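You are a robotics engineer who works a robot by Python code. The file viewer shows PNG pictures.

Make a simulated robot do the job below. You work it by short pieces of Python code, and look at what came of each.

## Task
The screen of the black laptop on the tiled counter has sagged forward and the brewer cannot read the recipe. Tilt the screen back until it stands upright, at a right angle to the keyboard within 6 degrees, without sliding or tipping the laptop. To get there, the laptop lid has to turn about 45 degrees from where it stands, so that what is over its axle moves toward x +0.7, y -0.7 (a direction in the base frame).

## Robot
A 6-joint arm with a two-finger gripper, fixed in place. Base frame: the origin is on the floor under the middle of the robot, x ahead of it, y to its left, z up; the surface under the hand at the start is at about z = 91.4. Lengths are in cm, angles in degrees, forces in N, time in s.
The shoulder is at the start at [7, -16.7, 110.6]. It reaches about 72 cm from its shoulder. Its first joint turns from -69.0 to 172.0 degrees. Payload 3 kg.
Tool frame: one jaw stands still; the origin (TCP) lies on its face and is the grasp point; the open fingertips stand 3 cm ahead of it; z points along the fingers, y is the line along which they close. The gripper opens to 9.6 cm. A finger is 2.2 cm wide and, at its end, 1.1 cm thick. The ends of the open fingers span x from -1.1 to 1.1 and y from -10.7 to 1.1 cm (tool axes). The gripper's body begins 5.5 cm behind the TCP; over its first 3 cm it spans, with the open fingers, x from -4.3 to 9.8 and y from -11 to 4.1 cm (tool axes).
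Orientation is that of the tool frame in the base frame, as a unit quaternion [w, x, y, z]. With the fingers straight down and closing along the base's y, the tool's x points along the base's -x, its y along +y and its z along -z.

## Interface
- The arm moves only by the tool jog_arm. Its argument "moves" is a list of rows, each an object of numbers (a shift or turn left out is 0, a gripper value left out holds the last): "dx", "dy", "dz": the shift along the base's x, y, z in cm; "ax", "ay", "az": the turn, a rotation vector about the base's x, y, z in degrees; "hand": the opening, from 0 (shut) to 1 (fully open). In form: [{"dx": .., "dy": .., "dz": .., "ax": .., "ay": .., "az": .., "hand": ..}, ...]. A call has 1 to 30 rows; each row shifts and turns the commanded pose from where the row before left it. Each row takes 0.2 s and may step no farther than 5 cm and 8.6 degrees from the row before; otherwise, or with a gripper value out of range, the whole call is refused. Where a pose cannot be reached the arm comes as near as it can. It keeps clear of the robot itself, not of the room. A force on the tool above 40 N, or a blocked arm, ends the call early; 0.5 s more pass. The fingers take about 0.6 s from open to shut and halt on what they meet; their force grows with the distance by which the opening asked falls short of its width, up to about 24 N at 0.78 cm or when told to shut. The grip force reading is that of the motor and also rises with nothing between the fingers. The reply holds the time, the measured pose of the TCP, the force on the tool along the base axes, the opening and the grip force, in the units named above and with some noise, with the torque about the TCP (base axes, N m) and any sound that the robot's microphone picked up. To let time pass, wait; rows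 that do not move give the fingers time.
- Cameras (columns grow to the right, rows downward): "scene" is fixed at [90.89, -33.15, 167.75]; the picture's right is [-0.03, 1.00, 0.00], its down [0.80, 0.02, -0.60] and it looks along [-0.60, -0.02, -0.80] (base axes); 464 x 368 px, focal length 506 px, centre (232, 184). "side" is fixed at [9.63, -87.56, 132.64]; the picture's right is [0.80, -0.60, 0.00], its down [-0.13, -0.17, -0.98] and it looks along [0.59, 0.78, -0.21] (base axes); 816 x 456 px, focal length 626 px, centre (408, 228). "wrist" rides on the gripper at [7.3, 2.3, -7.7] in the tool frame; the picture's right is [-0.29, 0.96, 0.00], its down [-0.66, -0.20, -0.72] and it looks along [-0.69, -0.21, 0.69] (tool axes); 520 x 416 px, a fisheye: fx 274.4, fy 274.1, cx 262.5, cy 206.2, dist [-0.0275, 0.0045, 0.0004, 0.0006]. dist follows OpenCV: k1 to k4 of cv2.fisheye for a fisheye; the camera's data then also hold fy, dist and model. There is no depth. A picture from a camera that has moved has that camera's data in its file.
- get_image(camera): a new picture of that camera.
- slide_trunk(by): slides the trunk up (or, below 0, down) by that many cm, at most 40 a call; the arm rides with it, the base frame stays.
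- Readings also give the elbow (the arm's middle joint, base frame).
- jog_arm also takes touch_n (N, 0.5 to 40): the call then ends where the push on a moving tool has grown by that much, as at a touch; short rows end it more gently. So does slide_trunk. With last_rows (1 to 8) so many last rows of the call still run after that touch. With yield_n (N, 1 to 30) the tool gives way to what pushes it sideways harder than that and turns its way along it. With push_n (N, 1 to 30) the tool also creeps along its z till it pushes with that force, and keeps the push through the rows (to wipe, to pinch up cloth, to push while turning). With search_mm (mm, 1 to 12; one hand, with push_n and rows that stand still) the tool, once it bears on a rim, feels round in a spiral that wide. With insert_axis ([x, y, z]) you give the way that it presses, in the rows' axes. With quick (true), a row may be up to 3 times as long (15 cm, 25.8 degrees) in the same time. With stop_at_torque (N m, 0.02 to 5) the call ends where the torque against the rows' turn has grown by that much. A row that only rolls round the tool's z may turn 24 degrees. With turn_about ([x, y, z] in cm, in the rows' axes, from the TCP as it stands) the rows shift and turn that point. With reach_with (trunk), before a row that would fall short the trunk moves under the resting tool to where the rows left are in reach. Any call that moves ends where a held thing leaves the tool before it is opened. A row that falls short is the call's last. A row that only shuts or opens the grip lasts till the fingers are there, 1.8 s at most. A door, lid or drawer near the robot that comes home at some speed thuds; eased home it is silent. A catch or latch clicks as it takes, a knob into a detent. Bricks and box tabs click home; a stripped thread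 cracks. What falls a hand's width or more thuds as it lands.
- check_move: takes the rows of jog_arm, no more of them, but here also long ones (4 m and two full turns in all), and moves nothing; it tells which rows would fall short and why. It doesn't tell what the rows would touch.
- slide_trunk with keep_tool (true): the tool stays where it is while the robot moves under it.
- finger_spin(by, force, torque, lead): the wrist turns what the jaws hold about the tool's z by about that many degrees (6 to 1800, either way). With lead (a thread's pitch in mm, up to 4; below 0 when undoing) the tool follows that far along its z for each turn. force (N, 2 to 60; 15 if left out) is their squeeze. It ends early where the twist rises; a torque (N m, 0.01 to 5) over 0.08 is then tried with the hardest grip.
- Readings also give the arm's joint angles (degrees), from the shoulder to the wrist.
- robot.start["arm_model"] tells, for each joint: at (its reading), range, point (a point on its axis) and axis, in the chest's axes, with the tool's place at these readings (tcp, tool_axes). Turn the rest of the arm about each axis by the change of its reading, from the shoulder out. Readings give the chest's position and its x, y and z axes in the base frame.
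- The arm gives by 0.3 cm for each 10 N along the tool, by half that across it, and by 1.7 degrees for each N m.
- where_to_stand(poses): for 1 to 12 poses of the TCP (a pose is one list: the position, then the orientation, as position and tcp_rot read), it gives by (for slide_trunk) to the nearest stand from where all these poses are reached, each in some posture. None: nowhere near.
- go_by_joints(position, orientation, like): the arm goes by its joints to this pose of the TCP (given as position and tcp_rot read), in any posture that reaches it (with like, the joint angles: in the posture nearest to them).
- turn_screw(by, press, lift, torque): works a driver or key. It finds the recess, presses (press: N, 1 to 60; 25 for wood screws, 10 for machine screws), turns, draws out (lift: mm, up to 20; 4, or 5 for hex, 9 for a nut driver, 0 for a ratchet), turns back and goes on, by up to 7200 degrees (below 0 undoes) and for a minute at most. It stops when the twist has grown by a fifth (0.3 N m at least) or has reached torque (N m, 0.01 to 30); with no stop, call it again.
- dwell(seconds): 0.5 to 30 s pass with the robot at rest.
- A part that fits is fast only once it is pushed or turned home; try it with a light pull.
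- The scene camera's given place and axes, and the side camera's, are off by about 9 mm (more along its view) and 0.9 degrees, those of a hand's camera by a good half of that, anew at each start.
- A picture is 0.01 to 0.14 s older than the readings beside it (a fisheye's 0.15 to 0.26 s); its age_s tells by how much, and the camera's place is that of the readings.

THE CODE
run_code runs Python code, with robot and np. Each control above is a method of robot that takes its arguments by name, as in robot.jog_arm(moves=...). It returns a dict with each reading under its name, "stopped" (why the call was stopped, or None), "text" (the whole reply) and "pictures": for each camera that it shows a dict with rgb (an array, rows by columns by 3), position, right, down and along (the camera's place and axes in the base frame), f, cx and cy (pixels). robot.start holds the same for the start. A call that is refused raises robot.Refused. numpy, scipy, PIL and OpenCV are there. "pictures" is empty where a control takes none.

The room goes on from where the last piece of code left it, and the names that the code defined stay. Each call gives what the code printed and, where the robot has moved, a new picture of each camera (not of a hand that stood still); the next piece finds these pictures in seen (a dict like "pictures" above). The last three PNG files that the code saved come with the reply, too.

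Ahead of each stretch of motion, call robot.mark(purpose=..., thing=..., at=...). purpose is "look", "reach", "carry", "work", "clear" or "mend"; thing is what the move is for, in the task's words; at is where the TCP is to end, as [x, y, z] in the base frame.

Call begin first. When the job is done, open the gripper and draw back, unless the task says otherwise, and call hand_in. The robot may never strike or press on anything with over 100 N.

Request:
begin()

```text
The code runs in /workdir/runs/start0.
time_s: 0.0
position: [40.4, -37.99, 121.91]
tcp_rot: [0.0, 0.001, 1.0, 0.001]
ft_force: [-0.1, 0.1, -0.2]
wrist_torque: [-0.04, 0.01, -0.03]
grip_width: 9.62
grip_force: 0.0
joint angles: [-19.6, 146.3, 0.0, 44.1, -33.7, 109.2, 155.0]
elbow: [16.9, -31.09, 129.99]
trunk travel left (down, up): [-68.3, 25.7]
chest position: [0.04, -0.29, 110.58]
chest axes: [[1.0, 0.0, -0.0005], [0.0, 1.0, 0.0025], [0.0005, -0.0025, 1.0]]
at 0 s; pictures: scene, wrist, side
```

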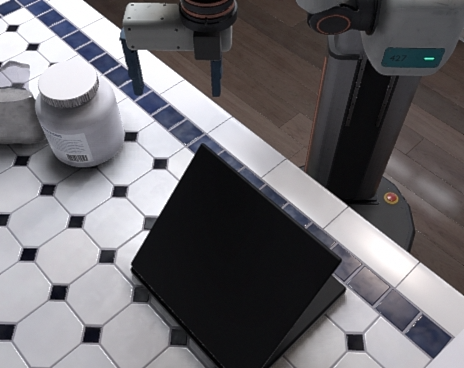

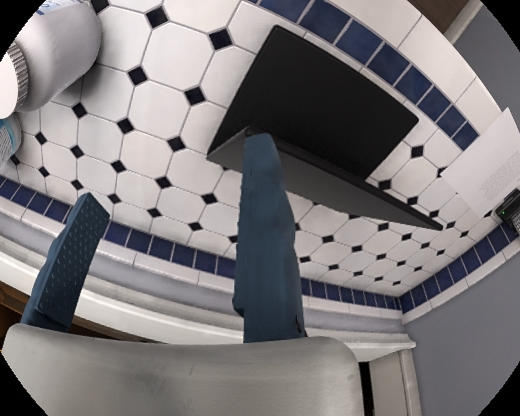

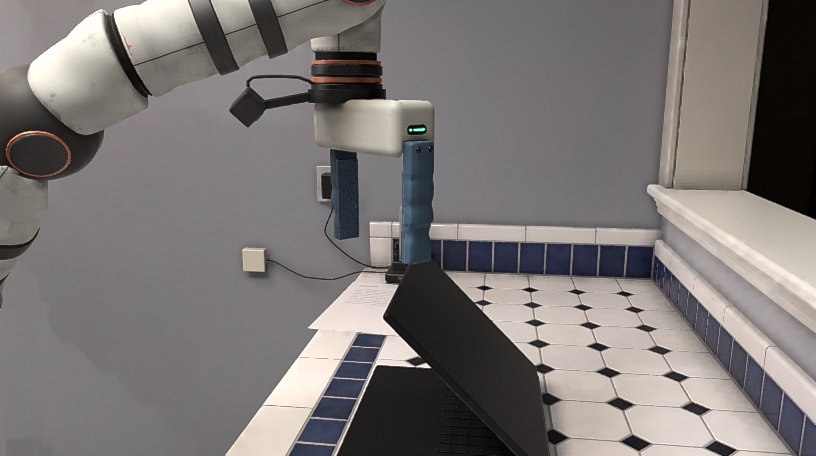

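```python
from PIL import Image
import cv2
S=robot.start
print(S.keys())
print(S['arm_model'])
P=S['pictures']
for k,p in P.items():
    print(k,{a:(b if a!='rgb' else b.shape) for a,b in p.items()})
def up(p,name,box=None,s=3,g=0.5):
    im=p['rgb'].astype(float)/255
    im=(im**g*255).astype(np.uint8)
    if box: im=im[box[1]:box[3],box[0]:box[2]]
    im=cv2.resize(im,None,fx=s,fy=s,interpolation=cv2.INTER_CUBIC)
    Image.fromarray(im).save(name)
up(P['scene'],'a.png',s=3)
up(P['side'],'b.png',box=(280,220,620,456),s=4)
up(P['wrist'],'c.png',box=(180,0,480,260),s=4)
```

```text
dict_keys(['stopped', 'text', 'time_s', 'position', 'tcp_rot', 'ft_force', 'wrist_torque', 'grip_width', 'grip_force', 'joint angles', 'elbow', 'trunk travel left (down, up)', 'chest position', 'chest axes', 'pictures', 'arm_model'])
{'at': [-19.62, 146.25, 0.0, 44.07, -33.72, 109.18, 154.98], 'range': [[-66.0, 170.0], [-23.0, 147.0], [0.0, 0.0], [2.0, 144.0], [-164.0, 164.0], [-115.0, 115.0], [-172.0, 172.0]], 'point': [[6.94, -9.99, 0.03], [6.94, -16.42, 0.04], [9.14, -20.78, 6.22], [16.86, -30.96, 19.72], [22.68, -35.35, 24.65], [40.31, -37.27, 30.51], [40.31, -37.29, 25.01]], 'axis': [[0.0, -1.0, 0.0025], [-0.9421, 0.0008, 0.3353], [0.0, 0.0, 0.0], [0.1863, 0.8328, 0.5213], [0.8556, -0.3983, 0.3306], [0.4231, 0.9061, -0.0032], [0.0006, -0.0038, -1.0]], 'slides': [False, False, False, False, False, False, False], 'tcp': [40.32, -37.34, 11.51], 'tool_axes': [[-1.0, 0.0001, -0.0006], [0.0001, 1.0, -0.0038], [0.0006, -0.0038, -1.0]]}
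scene {'position': array([ 90.89, -33.15, 167.75]), 'right': array([-0.0291,  0.9996,  0.    ]), 'down': array([ 0.801 ,  0.0233, -0.5982]), 'along': array([-0.598 , -0.0174, -0.8013]), 'f': 505.5, 'cx': 232.0, 'cy': 184.0, 'age_s': 0.059, 'rgb': (368, 464, 3)}
wrist {'position': array([ 33.23, -35.78, 129.57]), 'right': array([0.2942, 0.9557, 0.0012]), 'down': array([ 0.6604, -0.2042,  0.7226]), 'along': array([ 0.6908, -0.2117, -0.6913]), 'f': 274.4, 'cx': 262.5, 'cy': 206.2, 'fy': 274.1, 'dist': array([-0.0275,  0.0045,  0.0004,  0.0006]), 'model': 'fisheye', 'age_s': 0.182, 'rgb': (416, 520, 3)}
side {'position': array([  9.63, -87.56, 132.64]), 'right': array([ 0.7992, -0.6011,  0.    ]), 'down': array([-0.1268, -0.1686, -0.9775]), 'along': array([ 0.5876,  0.7812, -0.2109]), 'f': 626.4, 'cx': 408.0, 'cy': 228.0, 'age_s': 0.096, 'rgb': (456, 816, 3)}
at 0 s; pictures: a.png, b.png, c.png
```

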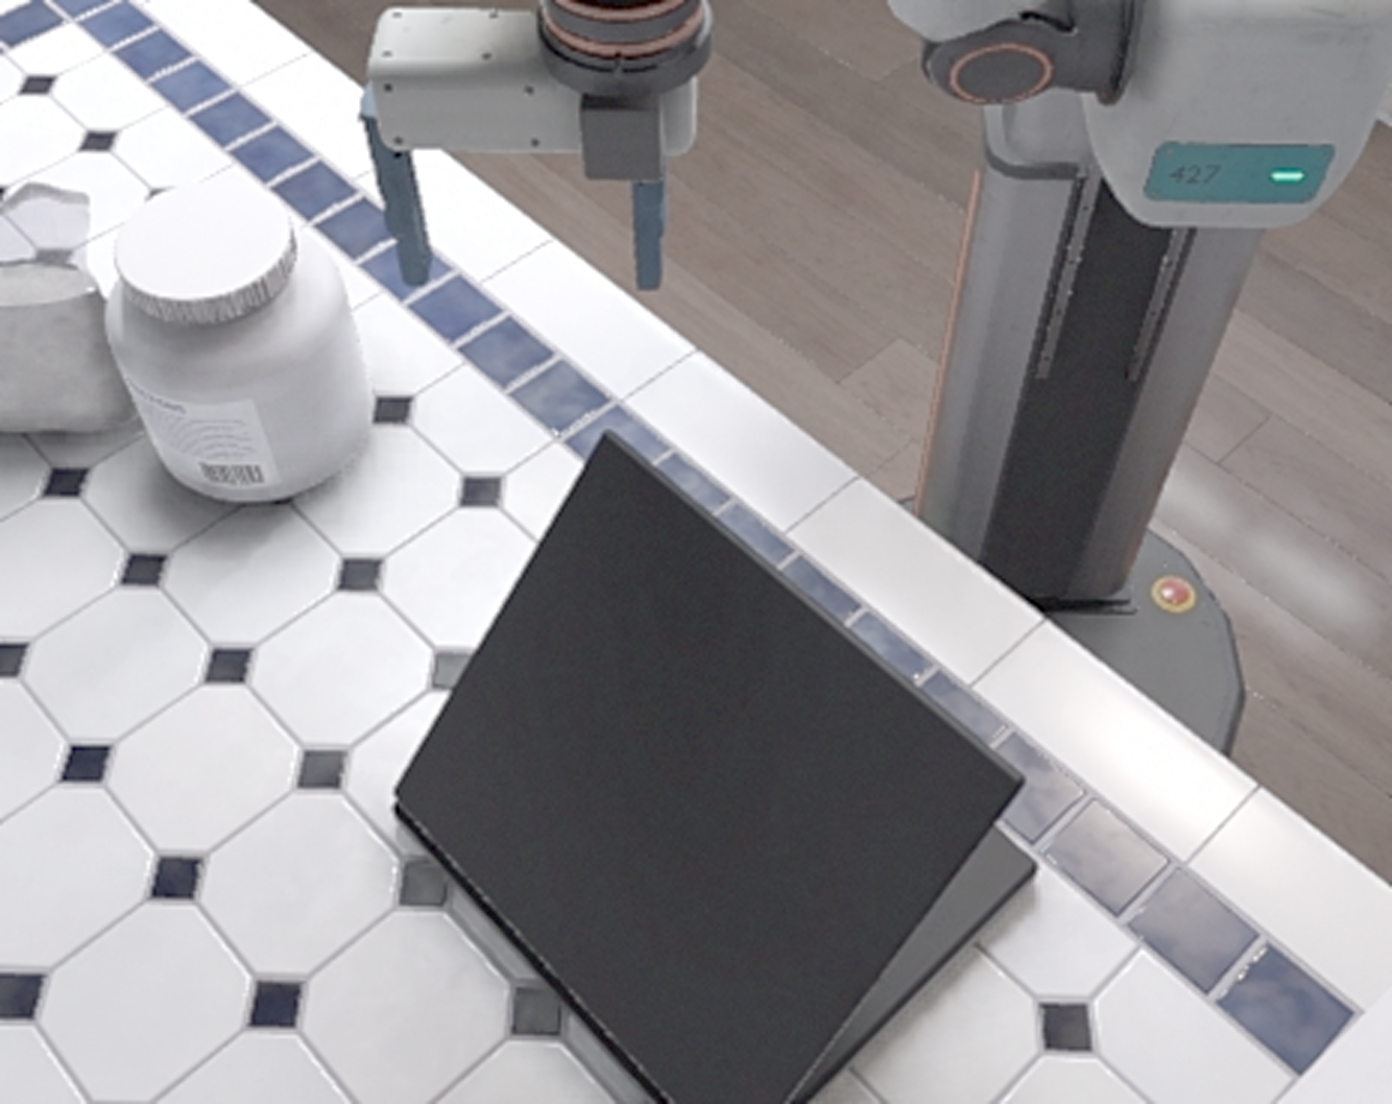

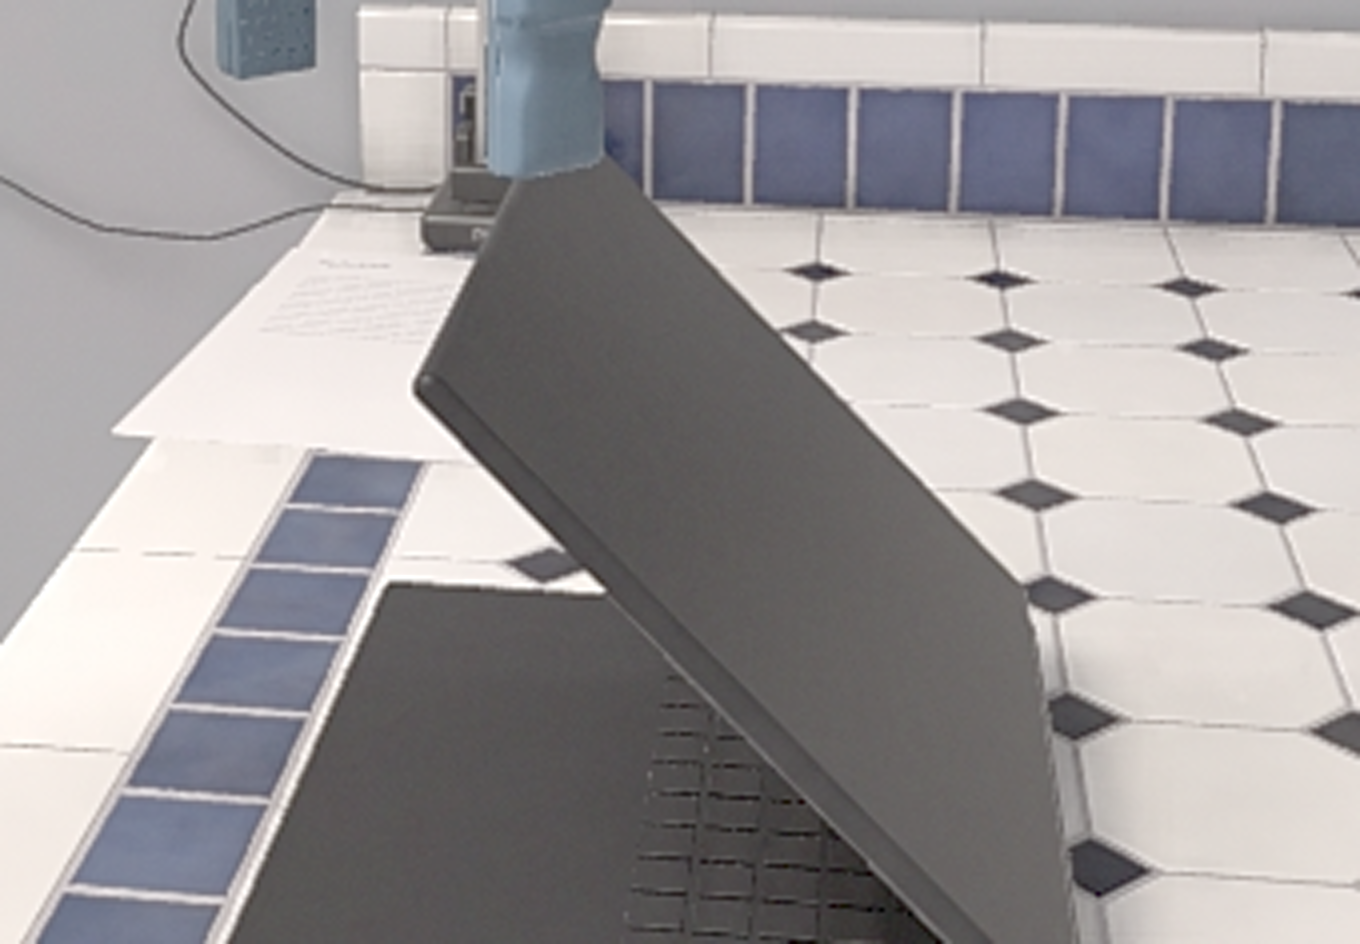

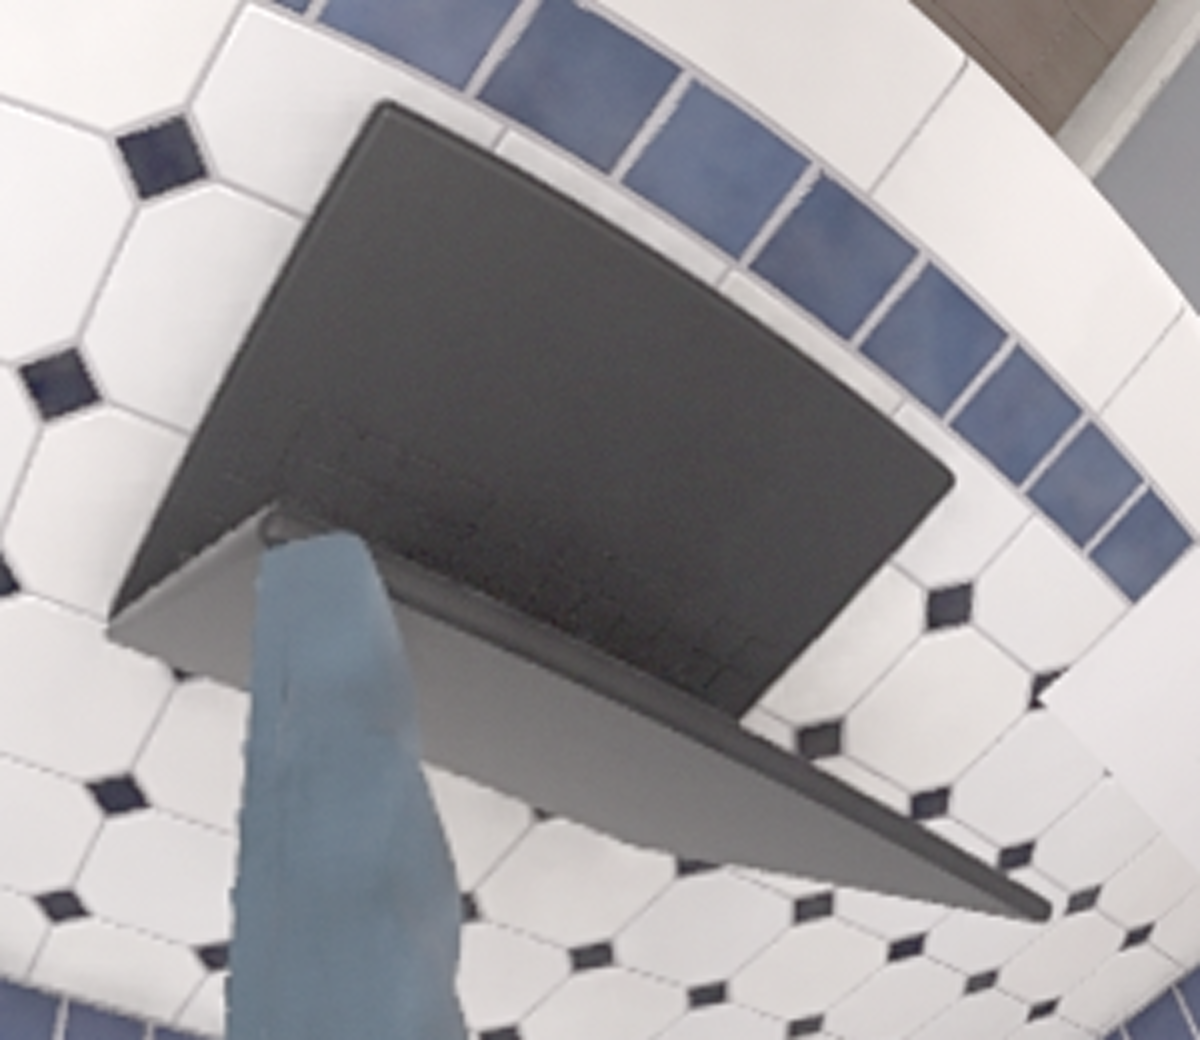

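```python
from scipy.spatial.transform import Rotation as R
def ray(p,u,v):
    if p.get('model')=='fisheye':
        K=np.array([[p['f'],0,p['cx']],[0,p['fy'],p['cy']],[0,0,1.]])
        x,y=cv2.fisheye.undistortPoints(np.array([[[u,v]]],float),K,np.array(p['dist']))[0,0]
    else:
        x,y=(u-p['cx'])/p['f'],(v-p['cy'])/p['f']
    d=x*np.array(p['right'])+y*np.array(p['down'])+np.array(p['along'])
    return np.array(p['position'],float),d/np.linalg.norm(d)
def proj(p,X):
    X=np.atleast_2d(X)-np.array(p['position'])
    c=np.stack([X@p['right'],X@p['down'],X@p['along']],1)
    if p.get('model')=='fisheye':
        r=np.hypot(c[:,0],c[:,1]); th=np.arctan2(r,c[:,2]); k=p['dist']
        td=th*(1+k[0]*th**2+k[1]*th**4+k[2]*th**6+k[3]*th**8)
        return np.stack([p['cx']+p['f']*td*c[:,0]/r,p['cy']+p['fy']*td*c[:,1]/r],1)
    return np.stack([p['cx']+p['f']*c[:,0]/c[:,2],p['cy']+p['f']*c[:,1]/c[:,2]],1)
def tri(rs):
    A=np.zeros((3,3));b=np.zeros(3)
    for o,d in rs:
        M=np.eye(3)-np.outer(d,d);A+=M;b+=M@o
    X=np.linalg.solve(A,b)
    return X,[round(float(np.linalg.norm(np.cross(X-o,d))),2) for o,d in rs]
def onz(r,z):
    o,d=r; return o+d*(z-o[2])/d[2]
sc,si,wr=P['scene'],P['side'],P['wrist']
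np.set_printoptions(precision=2,suppress=True)
print('A',tri([ray(sc,202.7,144),ray(si,386,315.8),ray(wr,248,130)]))
print('B',tri([ray(sc,340.7,260),ray(wr,442,228)]))
print('C',tri([ray(sc,132.3,266),ray(wr,207,158)]))
print('F',tri([ray(sc,345,288.7),ray(si,376.5,366),ray(wr,418.7,119.5)]))
for z in (91.4,93):
    print(z,'E',onz(ray(wr,275.7,25),z),'F',onz(ray(wr,418.7,119.5),z),onz(ray(sc,345,288.7),z),onz(ray(si,376.5,366),z),'D',onz(ray(si,537.5,368.7),z),'C',onz(ray(sc,132.3,266),z),onz(ray(wr,207,158),z))
tcp=np.array(S['position'])
for nm,o in (('fixed',[0,0.55,-3]),('moving',[0,-10.15,-3])):
    print(nm,[proj(p,tcp+o) for p in (sc,si,wr)])
```

```text
A (array([ 42.58, -39.51, 111.78]), [0.83, 0.62, 0.38])
B (array([ 60.86, -20.95, 112.16]), [0.34, 0.34])
C (array([ 53.92, -50.41,  96.24]), [0.48, 0.48])
F (array([ 56.58, -16.92,  94.27]), [0.66, 0.52, 0.21])
91.4 E [ 38.83 -35.63  91.4 ] F [ 58.69 -15.49  91.4 ] [ 54.7  -15.75  91.4 ] [ 59.89 -12.65  91.4 ] D [ 79.02 -28.25  91.4 ] C [ 51.6  -51.06  91.4 ] [ 56.93 -53.11  91.4 ]
93 E [ 38.6  -35.64  93.  ] F [ 57.62 -16.34  93.  ] [ 55.45 -16.11  93.  ] [ 57.94 -15.55  93.  ] D [ 76.33 -30.55  93.  ] C [ 52.42 -50.69  93.  ] [ 55.94 -52.39  93.  ]
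fixed [array([[211.47, 101.5 ]]), array([[350.33, 239.14]]), array([[273.37, 150.23]])]
moving [array([[133.83,  99.91]]), array([[418.84, 262.76]]), array([[105.67, 199.04]])]
at 0 s; pictures: none, as the robot has not moved
```

```python
def avg(cam,n=6):
    ims=[]
    for i in range(n):
        r=robot.get_image(camera=cam); p=r['pictures'][cam]; ims.append(p['rgb'].astype(float))
    p=dict(p); p['rgb']=np.mean(ims,0); return p
A0={c:avg(c) for c in ('scene','side','wrist')}
from scipy import ndimage as ndi
blobs={}
for c,p in A0.items():
    g=p['rgb'].mean(2)
    lab,n=ndi.label(g<95)
    out=[]
    for i in range(1,n+1):
        m=lab==i;a=m.sum()
        if 10<a<500:
            ys,xs=np.nonzero(m)
            if xs.min()==0 or ys.min()==0 or xs.max()==g.shape[1]-1 or ys.max()==g.shape[0]-1: continue
            u,v=xs.mean(),ys.mean()
            o,d=ray(p,u+.5,v+.5)
            if d[2]>-0.1: continue
            X=onz((o,d),91.4)
            out.append((u,v,a,X[0],X[1]))
    blobs[c]=out
    im=cv2.resize(p['rgb'].astype(np.uint8),None,fx=2,fy=2,interpolation=cv2.INTER_CUBIC)
    for i,b in enumerate(out):
        cv2.putText(im,str(i),(int(b[0]*2)+6,int(b[1]*2)-4),0,0.45,(255,0,0),1)
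    Image.fromarray(im).save(c+'.png')
    print(c)
    for i,b in enumerate(out): print(i,np.array(b))
```

```text
scene
0 [ 50.41  17.5  218.   -16.48 -81.51]
1 [ 63.7   28.43 202.   -12.19 -77.19]
2 [ 12.13  27.61  54.   -12.14 -89.89]
3 [ 76.16  39.27 250.    -8.1  -73.25]
4 [ 89.89  50.87 265.    -3.91 -69.12]
5 [ 32.41  46.53  59.    -5.09 -83.01]
6 [104.17  62.94 288.     0.27 -65.  ]
7 [151.12 102.45 352.    12.76 -52.64]
8 [168.13 116.82 384.    16.9  -48.56]
9 [186.53 131.83 370.    21.02 -44.36]
10 [130.17 135.97 110.    22.49 -55.69]
11 [205.61 137.74  31.    22.52 -40.37]
12 [ 72.15 157.41  54.    28.44 -66.22]
13 [ 82.23 157.61  44.    28.43 -64.24]
14 [159.74 163.53 129.    29.48 -48.88]
15 [407.21 185.24  34.    33.36  -1.77]
16 [ 47.71 189.24 155.    36.25 -69.11]
17 [119.4  191.06 148.    36.28 -55.65]
18 [392.3  198.67  33.    36.54  -5.07]
19 [ 75.57 221.54 164.    43.19 -62.38]
20 [ 28.13 254.07 187.    49.95 -69.07]
21 [106.84 256.06 191.    49.94 -55.57]
22 [ 58.25 292.14 228.    56.74 -62.3 ]
23 [368.69 297.98  86.    56.29 -12.03]
24 [399.43 316.72 474.    59.31  -7.61]
25 [ 91.48 334.48 263.    63.57 -55.54]
26 [354.86 341.83 270.    63.53 -15.09]
side
0 [671.13 184.7   23.   276.53  66.9 ]
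1 [653.65 217.81 162.   199.98  27.79]
2 [616.   227.    17.   177.19  26.52]
3 [661.67 237.33  12.   175.49   9.9 ]
4 [483.59 287.52  46.   100.69   6.15]
5 [529.74 289.52  46.   107.61  -0.81]
6 [576.63 291.49  51.   114.53  -7.71]
7 [624.16 293.41  49.   121.45 -14.54]
8 [482.98 302.45  53.    93.75  -0.95]
9 [532.07 304.72  57.   100.58  -7.81]
10 [582.73 306.98  60.   107.53 -14.71]
11 [634.16 309.29  62.   114.42 -21.57]
12 [535.03 322.46  67.    93.59 -14.83]
13 [589.71 325.1   73.   100.5  -21.69]
14 [645.63 327.91  81.   107.36 -28.59]
15 [368.8  340.07 346.    64.62  -3.49]
16 [538.51 343.37  90.    86.62 -21.83]
17 [597.91 346.44  95.    93.51 -28.64]
18 [659.11 349.73 103.   100.39 -35.52]
19 [361.33 354.25 403.    60.39  -7.7 ]
20 [353.34 370.01 480.    56.24 -11.91]
21 [608.01 372.11 127.    86.54 -35.62]
22 [675.42 376.15 130.    93.37 -42.48]
23 [620.15 403.41 177.    79.58 -42.55]
24 [695.33 408.28 180.    86.44 -49.39]
25 [635.35 442.42 238.    72.65 -49.46]
wrist
0 [156.4   16.81 289.    31.72 -50.24]
1 [220.24  38.91 322.    38.53 -43.26]
2 [ 16.44  58.5   16.    22.4  -77.94]
3 [137.08  75.41 225.    38.65 -57.09]
4 [194.48  95.61 252.    45.47 -50.12]
5 [450.74 120.87 499.    60.17  -8.14]
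6 [125.04 125.58 163.    45.62 -63.93]
7 [464.89 136.1  399.    64.28  -3.92]
8 [ 40.55 137.96  84.    38.95 -84.69]
9 [ 11.12 139.71  17.    34.68 -94.4 ]
10 [175.87 143.62 174.    52.42 -56.97]
11 [ 76.62 151.23 100.    45.77 -77.75]
12 [416.57 151.32 125.    65.83 -15.46]
13 [117.95 166.12 112.    52.58 -70.78]
14 [ 43.4  171.44  62.    45.91 -91.63]
15 [440.19 171.12  42.    72.37  -8.99]
16 [163.05 182.16 128.    59.42 -63.81]
17 [ 76.61 184.33  72.    52.71 -84.64]
18 [209.05 198.27 120.    66.23 -56.87]
19 [113.88 198.31  78.    59.58 -77.69]
20 [153.88 212.31  84.    66.38 -70.71]
21 [487.83 213.76  29.    93.45  12.73]
22 [450.21 224.69  42.    93.39  -1.29]
23 [194.88 225.98  81.    73.21 -63.75]
24 [382.77 226.3   70.    86.61 -22.16]
25 [463.79 233.59  34.   100.24   5.7 ]
26 [406.18 236.46  50.    93.48 -15.12]
27 [161.03 247.7  446.    78.65 -76.88]
28 [327.59 238.62  71.    86.78 -35.93]
29 [424.87 244.95  39.   100.37  -8.15]
30 [356.61 248.18  56.    93.6  -28.95]
31 [440.17 251.93  30.   107.24  -1.18]
32 [380.8  256.17  41.   100.48 -21.95]
33 [304.47 259.05  55.    93.84 -42.83]
34 [507.   261.06  16.   135.95  43.75]
35 [400.88 262.76  33.   107.36 -14.96]
36 [333.48 266.66  44.   100.67 -35.71]
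37 [417.58 268.35  26.   114.34  -7.97]
38 [494.   271.    11.   141.87  38.52]
39 [357.76 272.97  33.   107.49 -28.77]
40 [378.44 278.33  27.   114.46 -21.83]
41 [396.18 282.64  22.   121.37 -14.82]
42 [465.5  290.5   22.   154.41  26.59]
43 [187.86 303.64  22.   112.69 -88.39]
44 [200.5  307.    14.   116.37 -85.05]
45 [214.81 309.93  27.   120.01 -80.86]
46 [317.71 337.45  31.   172.18 -48.94]
47 [ 136.45  345.6    20.    179.5  -171.49]
48 [ 155.18  347.73   11.    181.19 -155.64]
49 [ 179.96  350.83   24.    186.15 -138.57]
50 [397.75 352.89  28.   278.27   9.38]
at 0 s; pictures: scene.png, side.png, wrist.png
```

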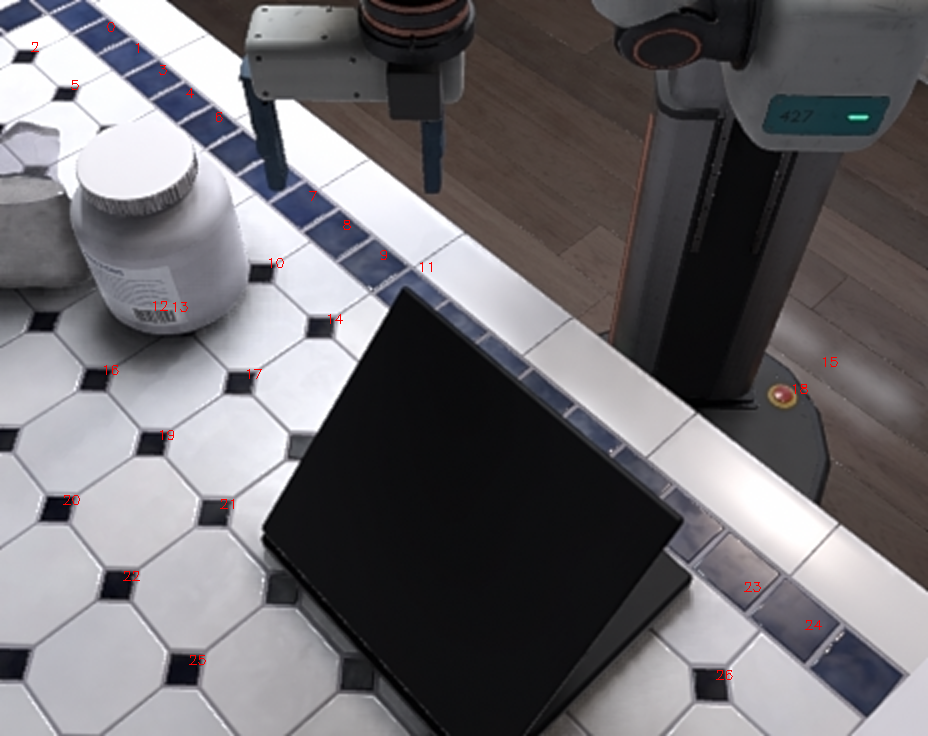

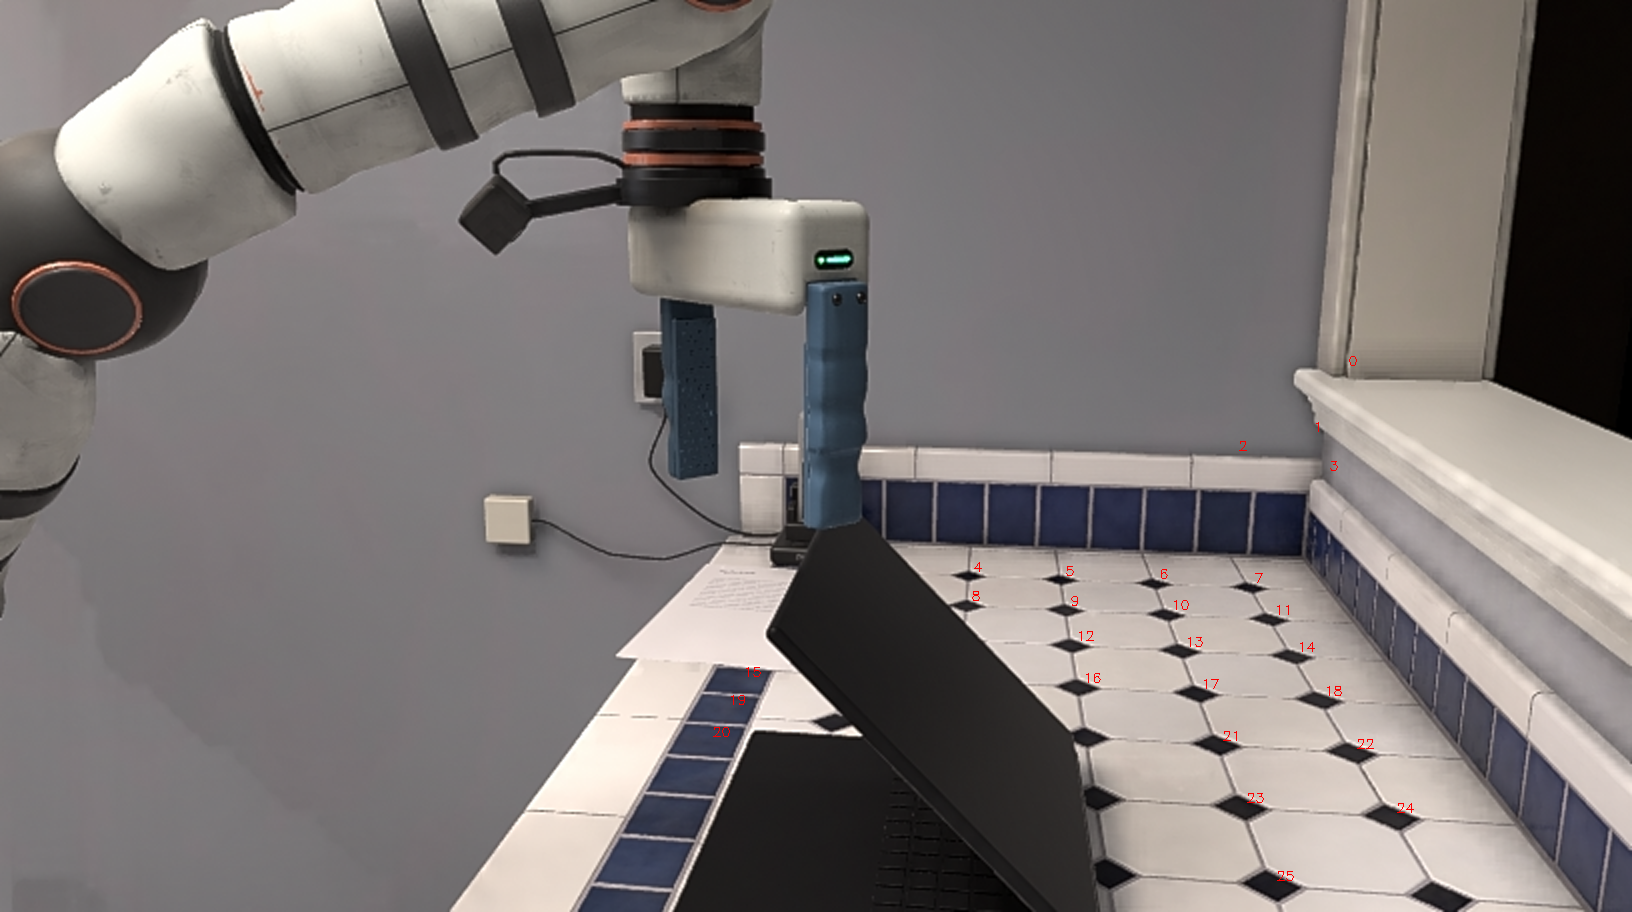

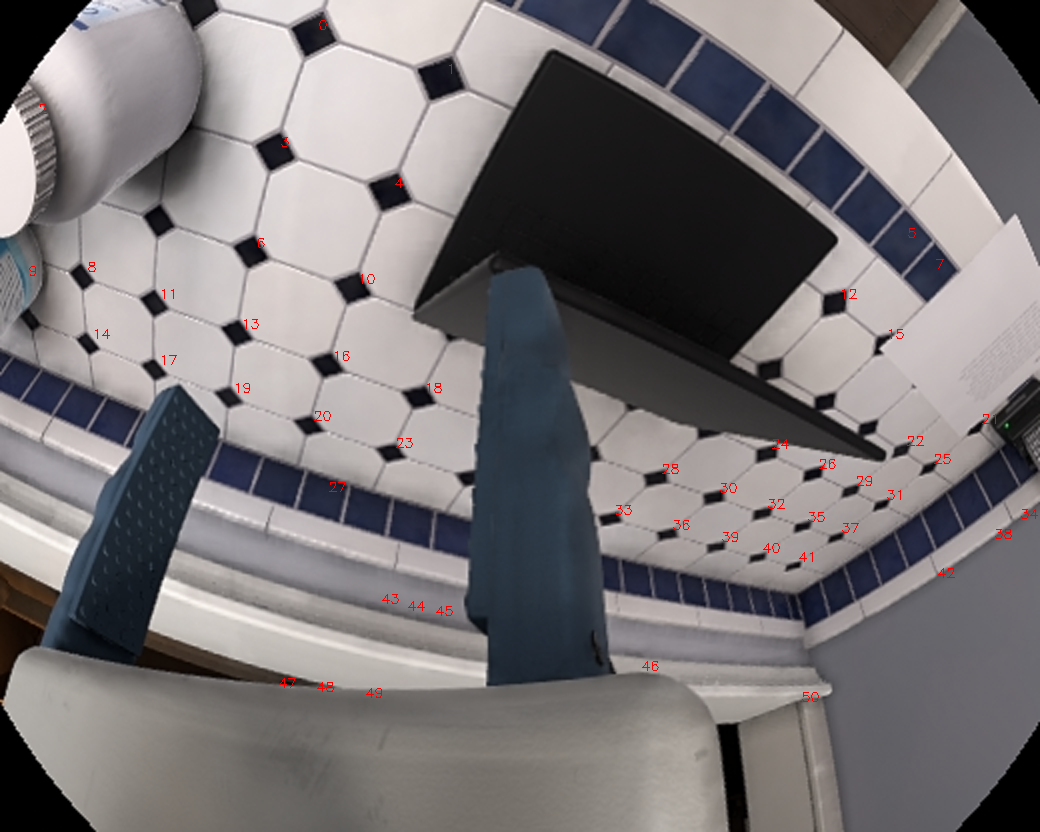

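```python
def crops(items,name,h=14,s=12,g=0.5):
    tiles=[]
    for p,u,v in items:
        u0,v0=int(round(u))-h,int(round(v))-h
        im=np.pad(p['rgb'].astype(float),((40,40),(40,40),(0,0)))[v0+40:v0+40+2*h,u0+40:u0+40+2*h]
        im=((im/255)**g*255).astype(np.uint8)
        im=cv2.resize(im,None,fx=s,fy=s,interpolation=cv2.INTER_CUBIC)
        for k in range(2*h):
            if (u0+k)%5==0:
                cv2.line(im,(k*s,0),(k*s,8),(255,0,0),1); cv2.putText(im,str(u0+k),(k*s-10,20),0,0.35,(255,0,0),1)
                for j in range(2*h):
                    if (v0+j)%5==0: cv2.circle(im,(k*s,j*s),1,(255,0,0),-1)
            if (v0+k)%5==0:
                cv2.line(im,(0,k*s),(8,k*s),(255,0,0),1); cv2.putText(im,str(v0+k),(10,k*s+4),0,0.35,(255,0,0),1)
        tiles.append(np.pad(im,((2,2),(2,2),(0,0))))
    while len(tiles)%4: tiles.append(tiles[0]*0)
    Image.fromarray(np.vstack([np.hstack(tiles[i:i+4]) for i in range(0,len(tiles),4)])).save(name)
sc,si,wr=A0['scene'],A0['side'],A0['wrist']
crops([(sc,216,92),(sc,138,90),(si,346,234),(si,416,258),(sc,203,146),(sc,338,260),(sc,134,267),(sc,342,290),(si,388,316),(si,537,372),(wr,248,132),(wr,209,156)],'a.png')
```

```text
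at 0 s; pictures: a.png
```

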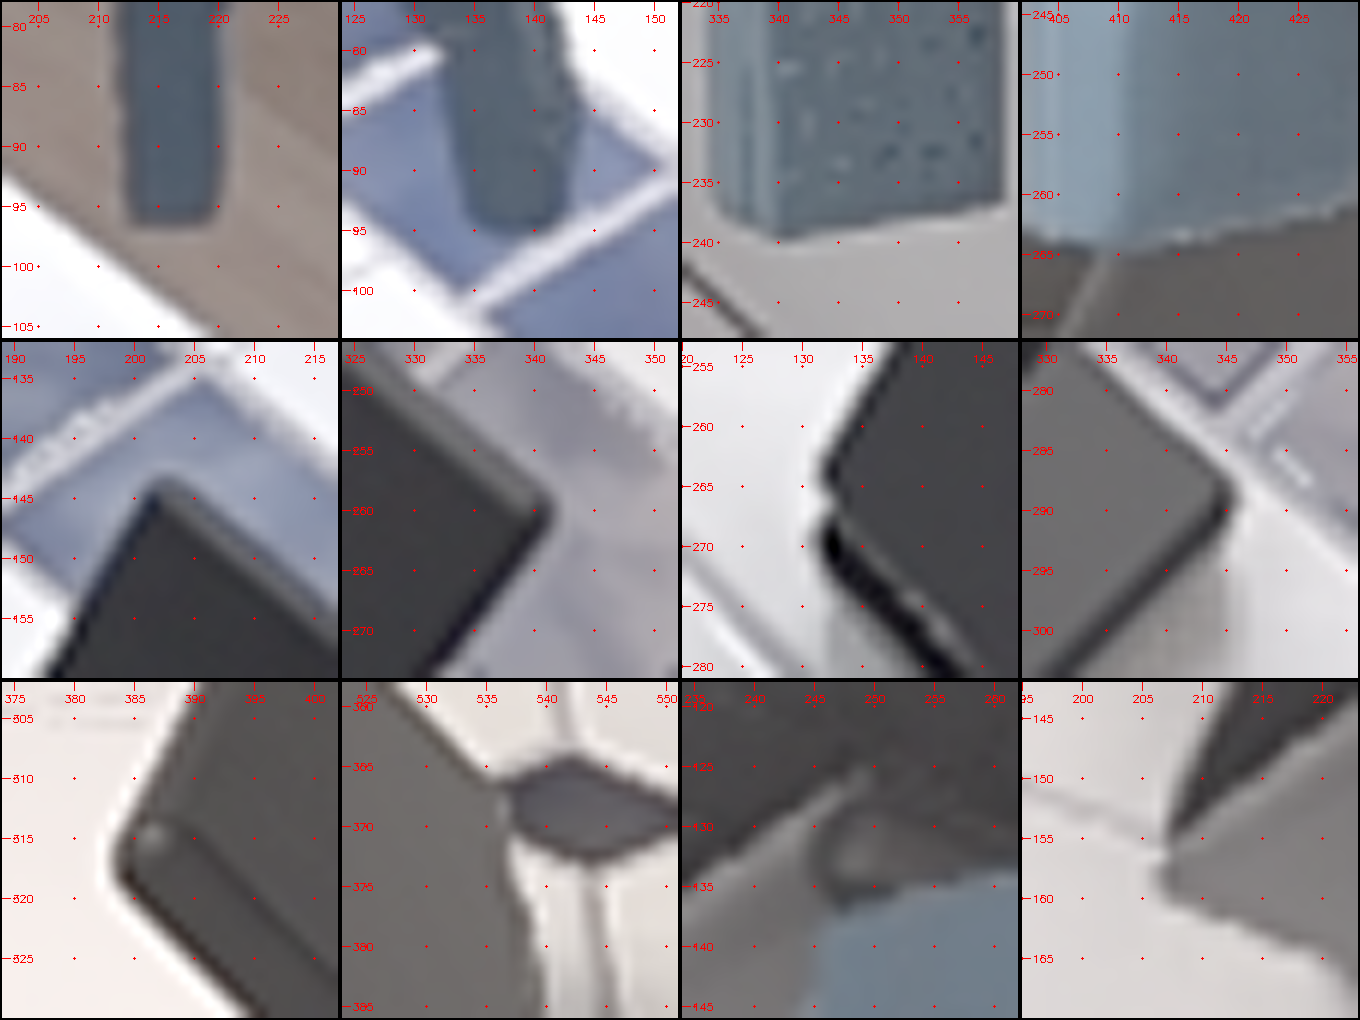

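```python
from scipy.optimize import least_squares
use={'scene':[2,5,10,14,16,17,19,20,21,22,25,26],'side':[4,5,6,7,8,9,10,11,12,13,14,16,17,18,21,22,23,24,25],'wrist':[0,1,3,4,6,8,10,11,12,13,14,16,17,18,19,20,22,23,25,26,28,29,30,31,32,33,35,36,37,39,40,41]}
tiles={}
for c in use:
    L_=[]
    for i in use[c]:
        u,v,a,x,y=blobs[c][i]
        if c=='scene': x+=2.4;y-=1.3
        dx,dy=x-38.5,y+43.2
        L_.append((u+.5,v+.5,round((dx+dy)/13.8),round((dx-dy)/13.8)))
    tiles[c]=np.array(L_)
def adj(p,d):
    q=dict(p);Rm=R.from_rotvec(np.radians(d[3:6])).as_matrix()
    q['position']=np.array(p['position'])+d[:3]
    for k in('right','down','along'): q[k]=Rm@np.array(p[k])
    return q
Z=np.array([0,0,1.])
def lap(m,th=None):
    hx,hy,hz,yaw,W,L,t,th0,zb,Df=m
    if th is None: th=th0
    e=np.array([np.cos(np.radians(yaw)),np.sin(np.radians(yaw)),0]);n=np.array([e[1],-e[0],0])
    H=np.array([hx,hy,hz]);a=np.radians(th)
    r=-n*np.cos(a)+Z*np.sin(a); o=n*np.sin(a)+Z*np.cos(a)
    lid=lambda s,l,w:H+e*s*W/2+r*l*L-o*w*t
    base=lambda s,l,z:np.array([hx,hy,0])+e*s*W/2-n*(Df-(1-l)*L)+Z*(zb if z else 91.4)
    return lid,base,e,n,r,o,H
def res(x):
    cams={c:adj(A0[c],x[6*i:6*i+6]) for i,c in enumerate(('scene','side','wrist'))}
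    gx,gy,ga,gp,gz=x[18:23];m=x[23:]
    out=[]
    for i,s in enumerate((1,1,.55)):
        out+=list(x[6*i:6*i+3]/(0.7*s))+list(x[6*i+3:6*i+6]/(0.6*s))
    out.append((gz-91.4)/0.3)
    a=np.array([np.cos(np.radians(ga)),np.sin(np.radians(ga)),0])*gp;b=np.array([a[1],-a[0],0])
    for c,T in tiles.items():
        X=np.array([gx,gy,gz])+T[:,2:3]*a+T[:,3:4]*b
        out+=list(((proj(cams[c],X)-T[:,:2])/0.4).ravel())
    lid,base,*_=lap(m)
    ob=[('scene',tcp+[1.1,.55,-3],(216,97)),('scene',tcp+[1.1,-10.17,-3],(138.3,95.7)),
        ('side',tcp+[-1.1,0,-3],(340,240)),('side',tcp+[1.1,0,-3],(359,237)),('side',tcp+[-1.1,-10.72,-3],(410,265.3)),
        ('scene',lid(-1,1,0),(201.7,144.8)),('scene',lid(1,1,0),(340.8,261.7)),('scene',lid(-1,0,0),(131.3,264.3)),('scene',base(1,1,1),(346.3,288)),
        ('side',lid(-1,1,0),(386.7,311.8)),('side',lid(-1,1,1),(382.3,318)),('side',lid(1,0,0),(536.5,367.5)),('side',base(1,1,1),(376.5,365.5)),
        ('wrist',lid(-1,1,0),(245,137)),('wrist',lid(-1,1,1),(249,125.5)),('wrist',lid(-1,0,0),(206,159.5)),('wrist',lid(1,1,0),(442.5,231)),('wrist',lid(1,1,1),(443.5,226.5)),
        ('wrist',base(-1,1,1),(275.5,25)),('wrist',base(1,1,1),(419.5,120.5))]
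    for c,X,uv in ob: out+=list((proj(cams[c],X)[0]-uv)/1.0)
    return np.array(out)
x0=np.r_[np.zeros(18),38.5,-43.2,45,9.75,91.4,65,-42,94,45,28,22,0.8,45,93,22]
sol=least_squares(res,x0);x=sol.x
print(x[:18].reshape(3,6),x[18:23],x[23:]);print(sol.fun[-40:].reshape(-1,2).T, np.abs(sol.fun[19:-40]).max())
cams={c:adj(A0[c],x[6*i:6*i+6]) for i,c in enumerate(('scene','side','wrist'))}
def overlay(p,fs,name,s=3,box=None):
    im=((p['rgb']/255.)**0.5*255).astype(np.uint8);im=cv2.resize(im,None,fx=s,fy=s,interpolation=cv2.INTER_CUBIC)
    import itertools
    for f,col in fs:
        V=list(itertools.product((-1,1),(0,1),(0,1)))
        for a,b in itertools.combinations(V,2):
            if sum(i!=j for i,j in zip(a,b))==1:
                X=np.linspace(f(*a),f(*b),20)
                cv2.polylines(im,[np.round(proj(p,X)*s).astype(np.int32)],False,col,1)
    if box: im=im[box[1]*s:box[3]*s,box[0]*s:box[2]*s]
    Image.fromarray(im).save(name)
lid,base,e,n,r,o,H=lap(x[23:])
fs=[(lid,(255,0,0)),(base,(0,255,0))]
overlay(cams['scene'],fs,'a.png',4,(100,120,380,368));overlay(cams['side'],fs,'b.png',4,(300,230,600,456));overlay(cams['wrist'],fs,'c.png',4,(180,0,480,260))
print(lid(-1,1,0),lid(1,1,0),lid(0,1,0))
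```

```text
[[ 0.82 -0.14  0.65 -0.19 -0.96  0.34]
 [ 0.96  0.58 -0.09 -0.22  0.24  0.18]
 [ 0.38  0.37 -0.69  0.07  0.13 -0.32]] [ 38.65 -42.76  45.24   9.55  91.47] [ 64.35 -41.88  94.46  45.23  26.53  23.56   0.81  46.05  93.31  22.76]
[[ 0.05  0.26 -0.12  0.96 -0.68 -0.67 -0.1  -0.73  0.87  1.16 -0.34 -0.33
  -0.02  0.41  0.14  0.46 -0.71 -0.02  0.43  0.12]
 [ 0.74  0.32 -0.04 -0.33  0.03 -1.59 -0.76  0.05  0.56  0.76 -0.23 -0.05
   0.03 -1.14  0.6  -0.08  1.   -0.72  0.65 -0.17]] 0.7188646697451873
[ 43.4  -39.78 111.43] [ 62.08 -20.94 111.43] [ 52.74 -30.36 111.43]
at 0 s; pictures: a.png, b.png, c.png
```

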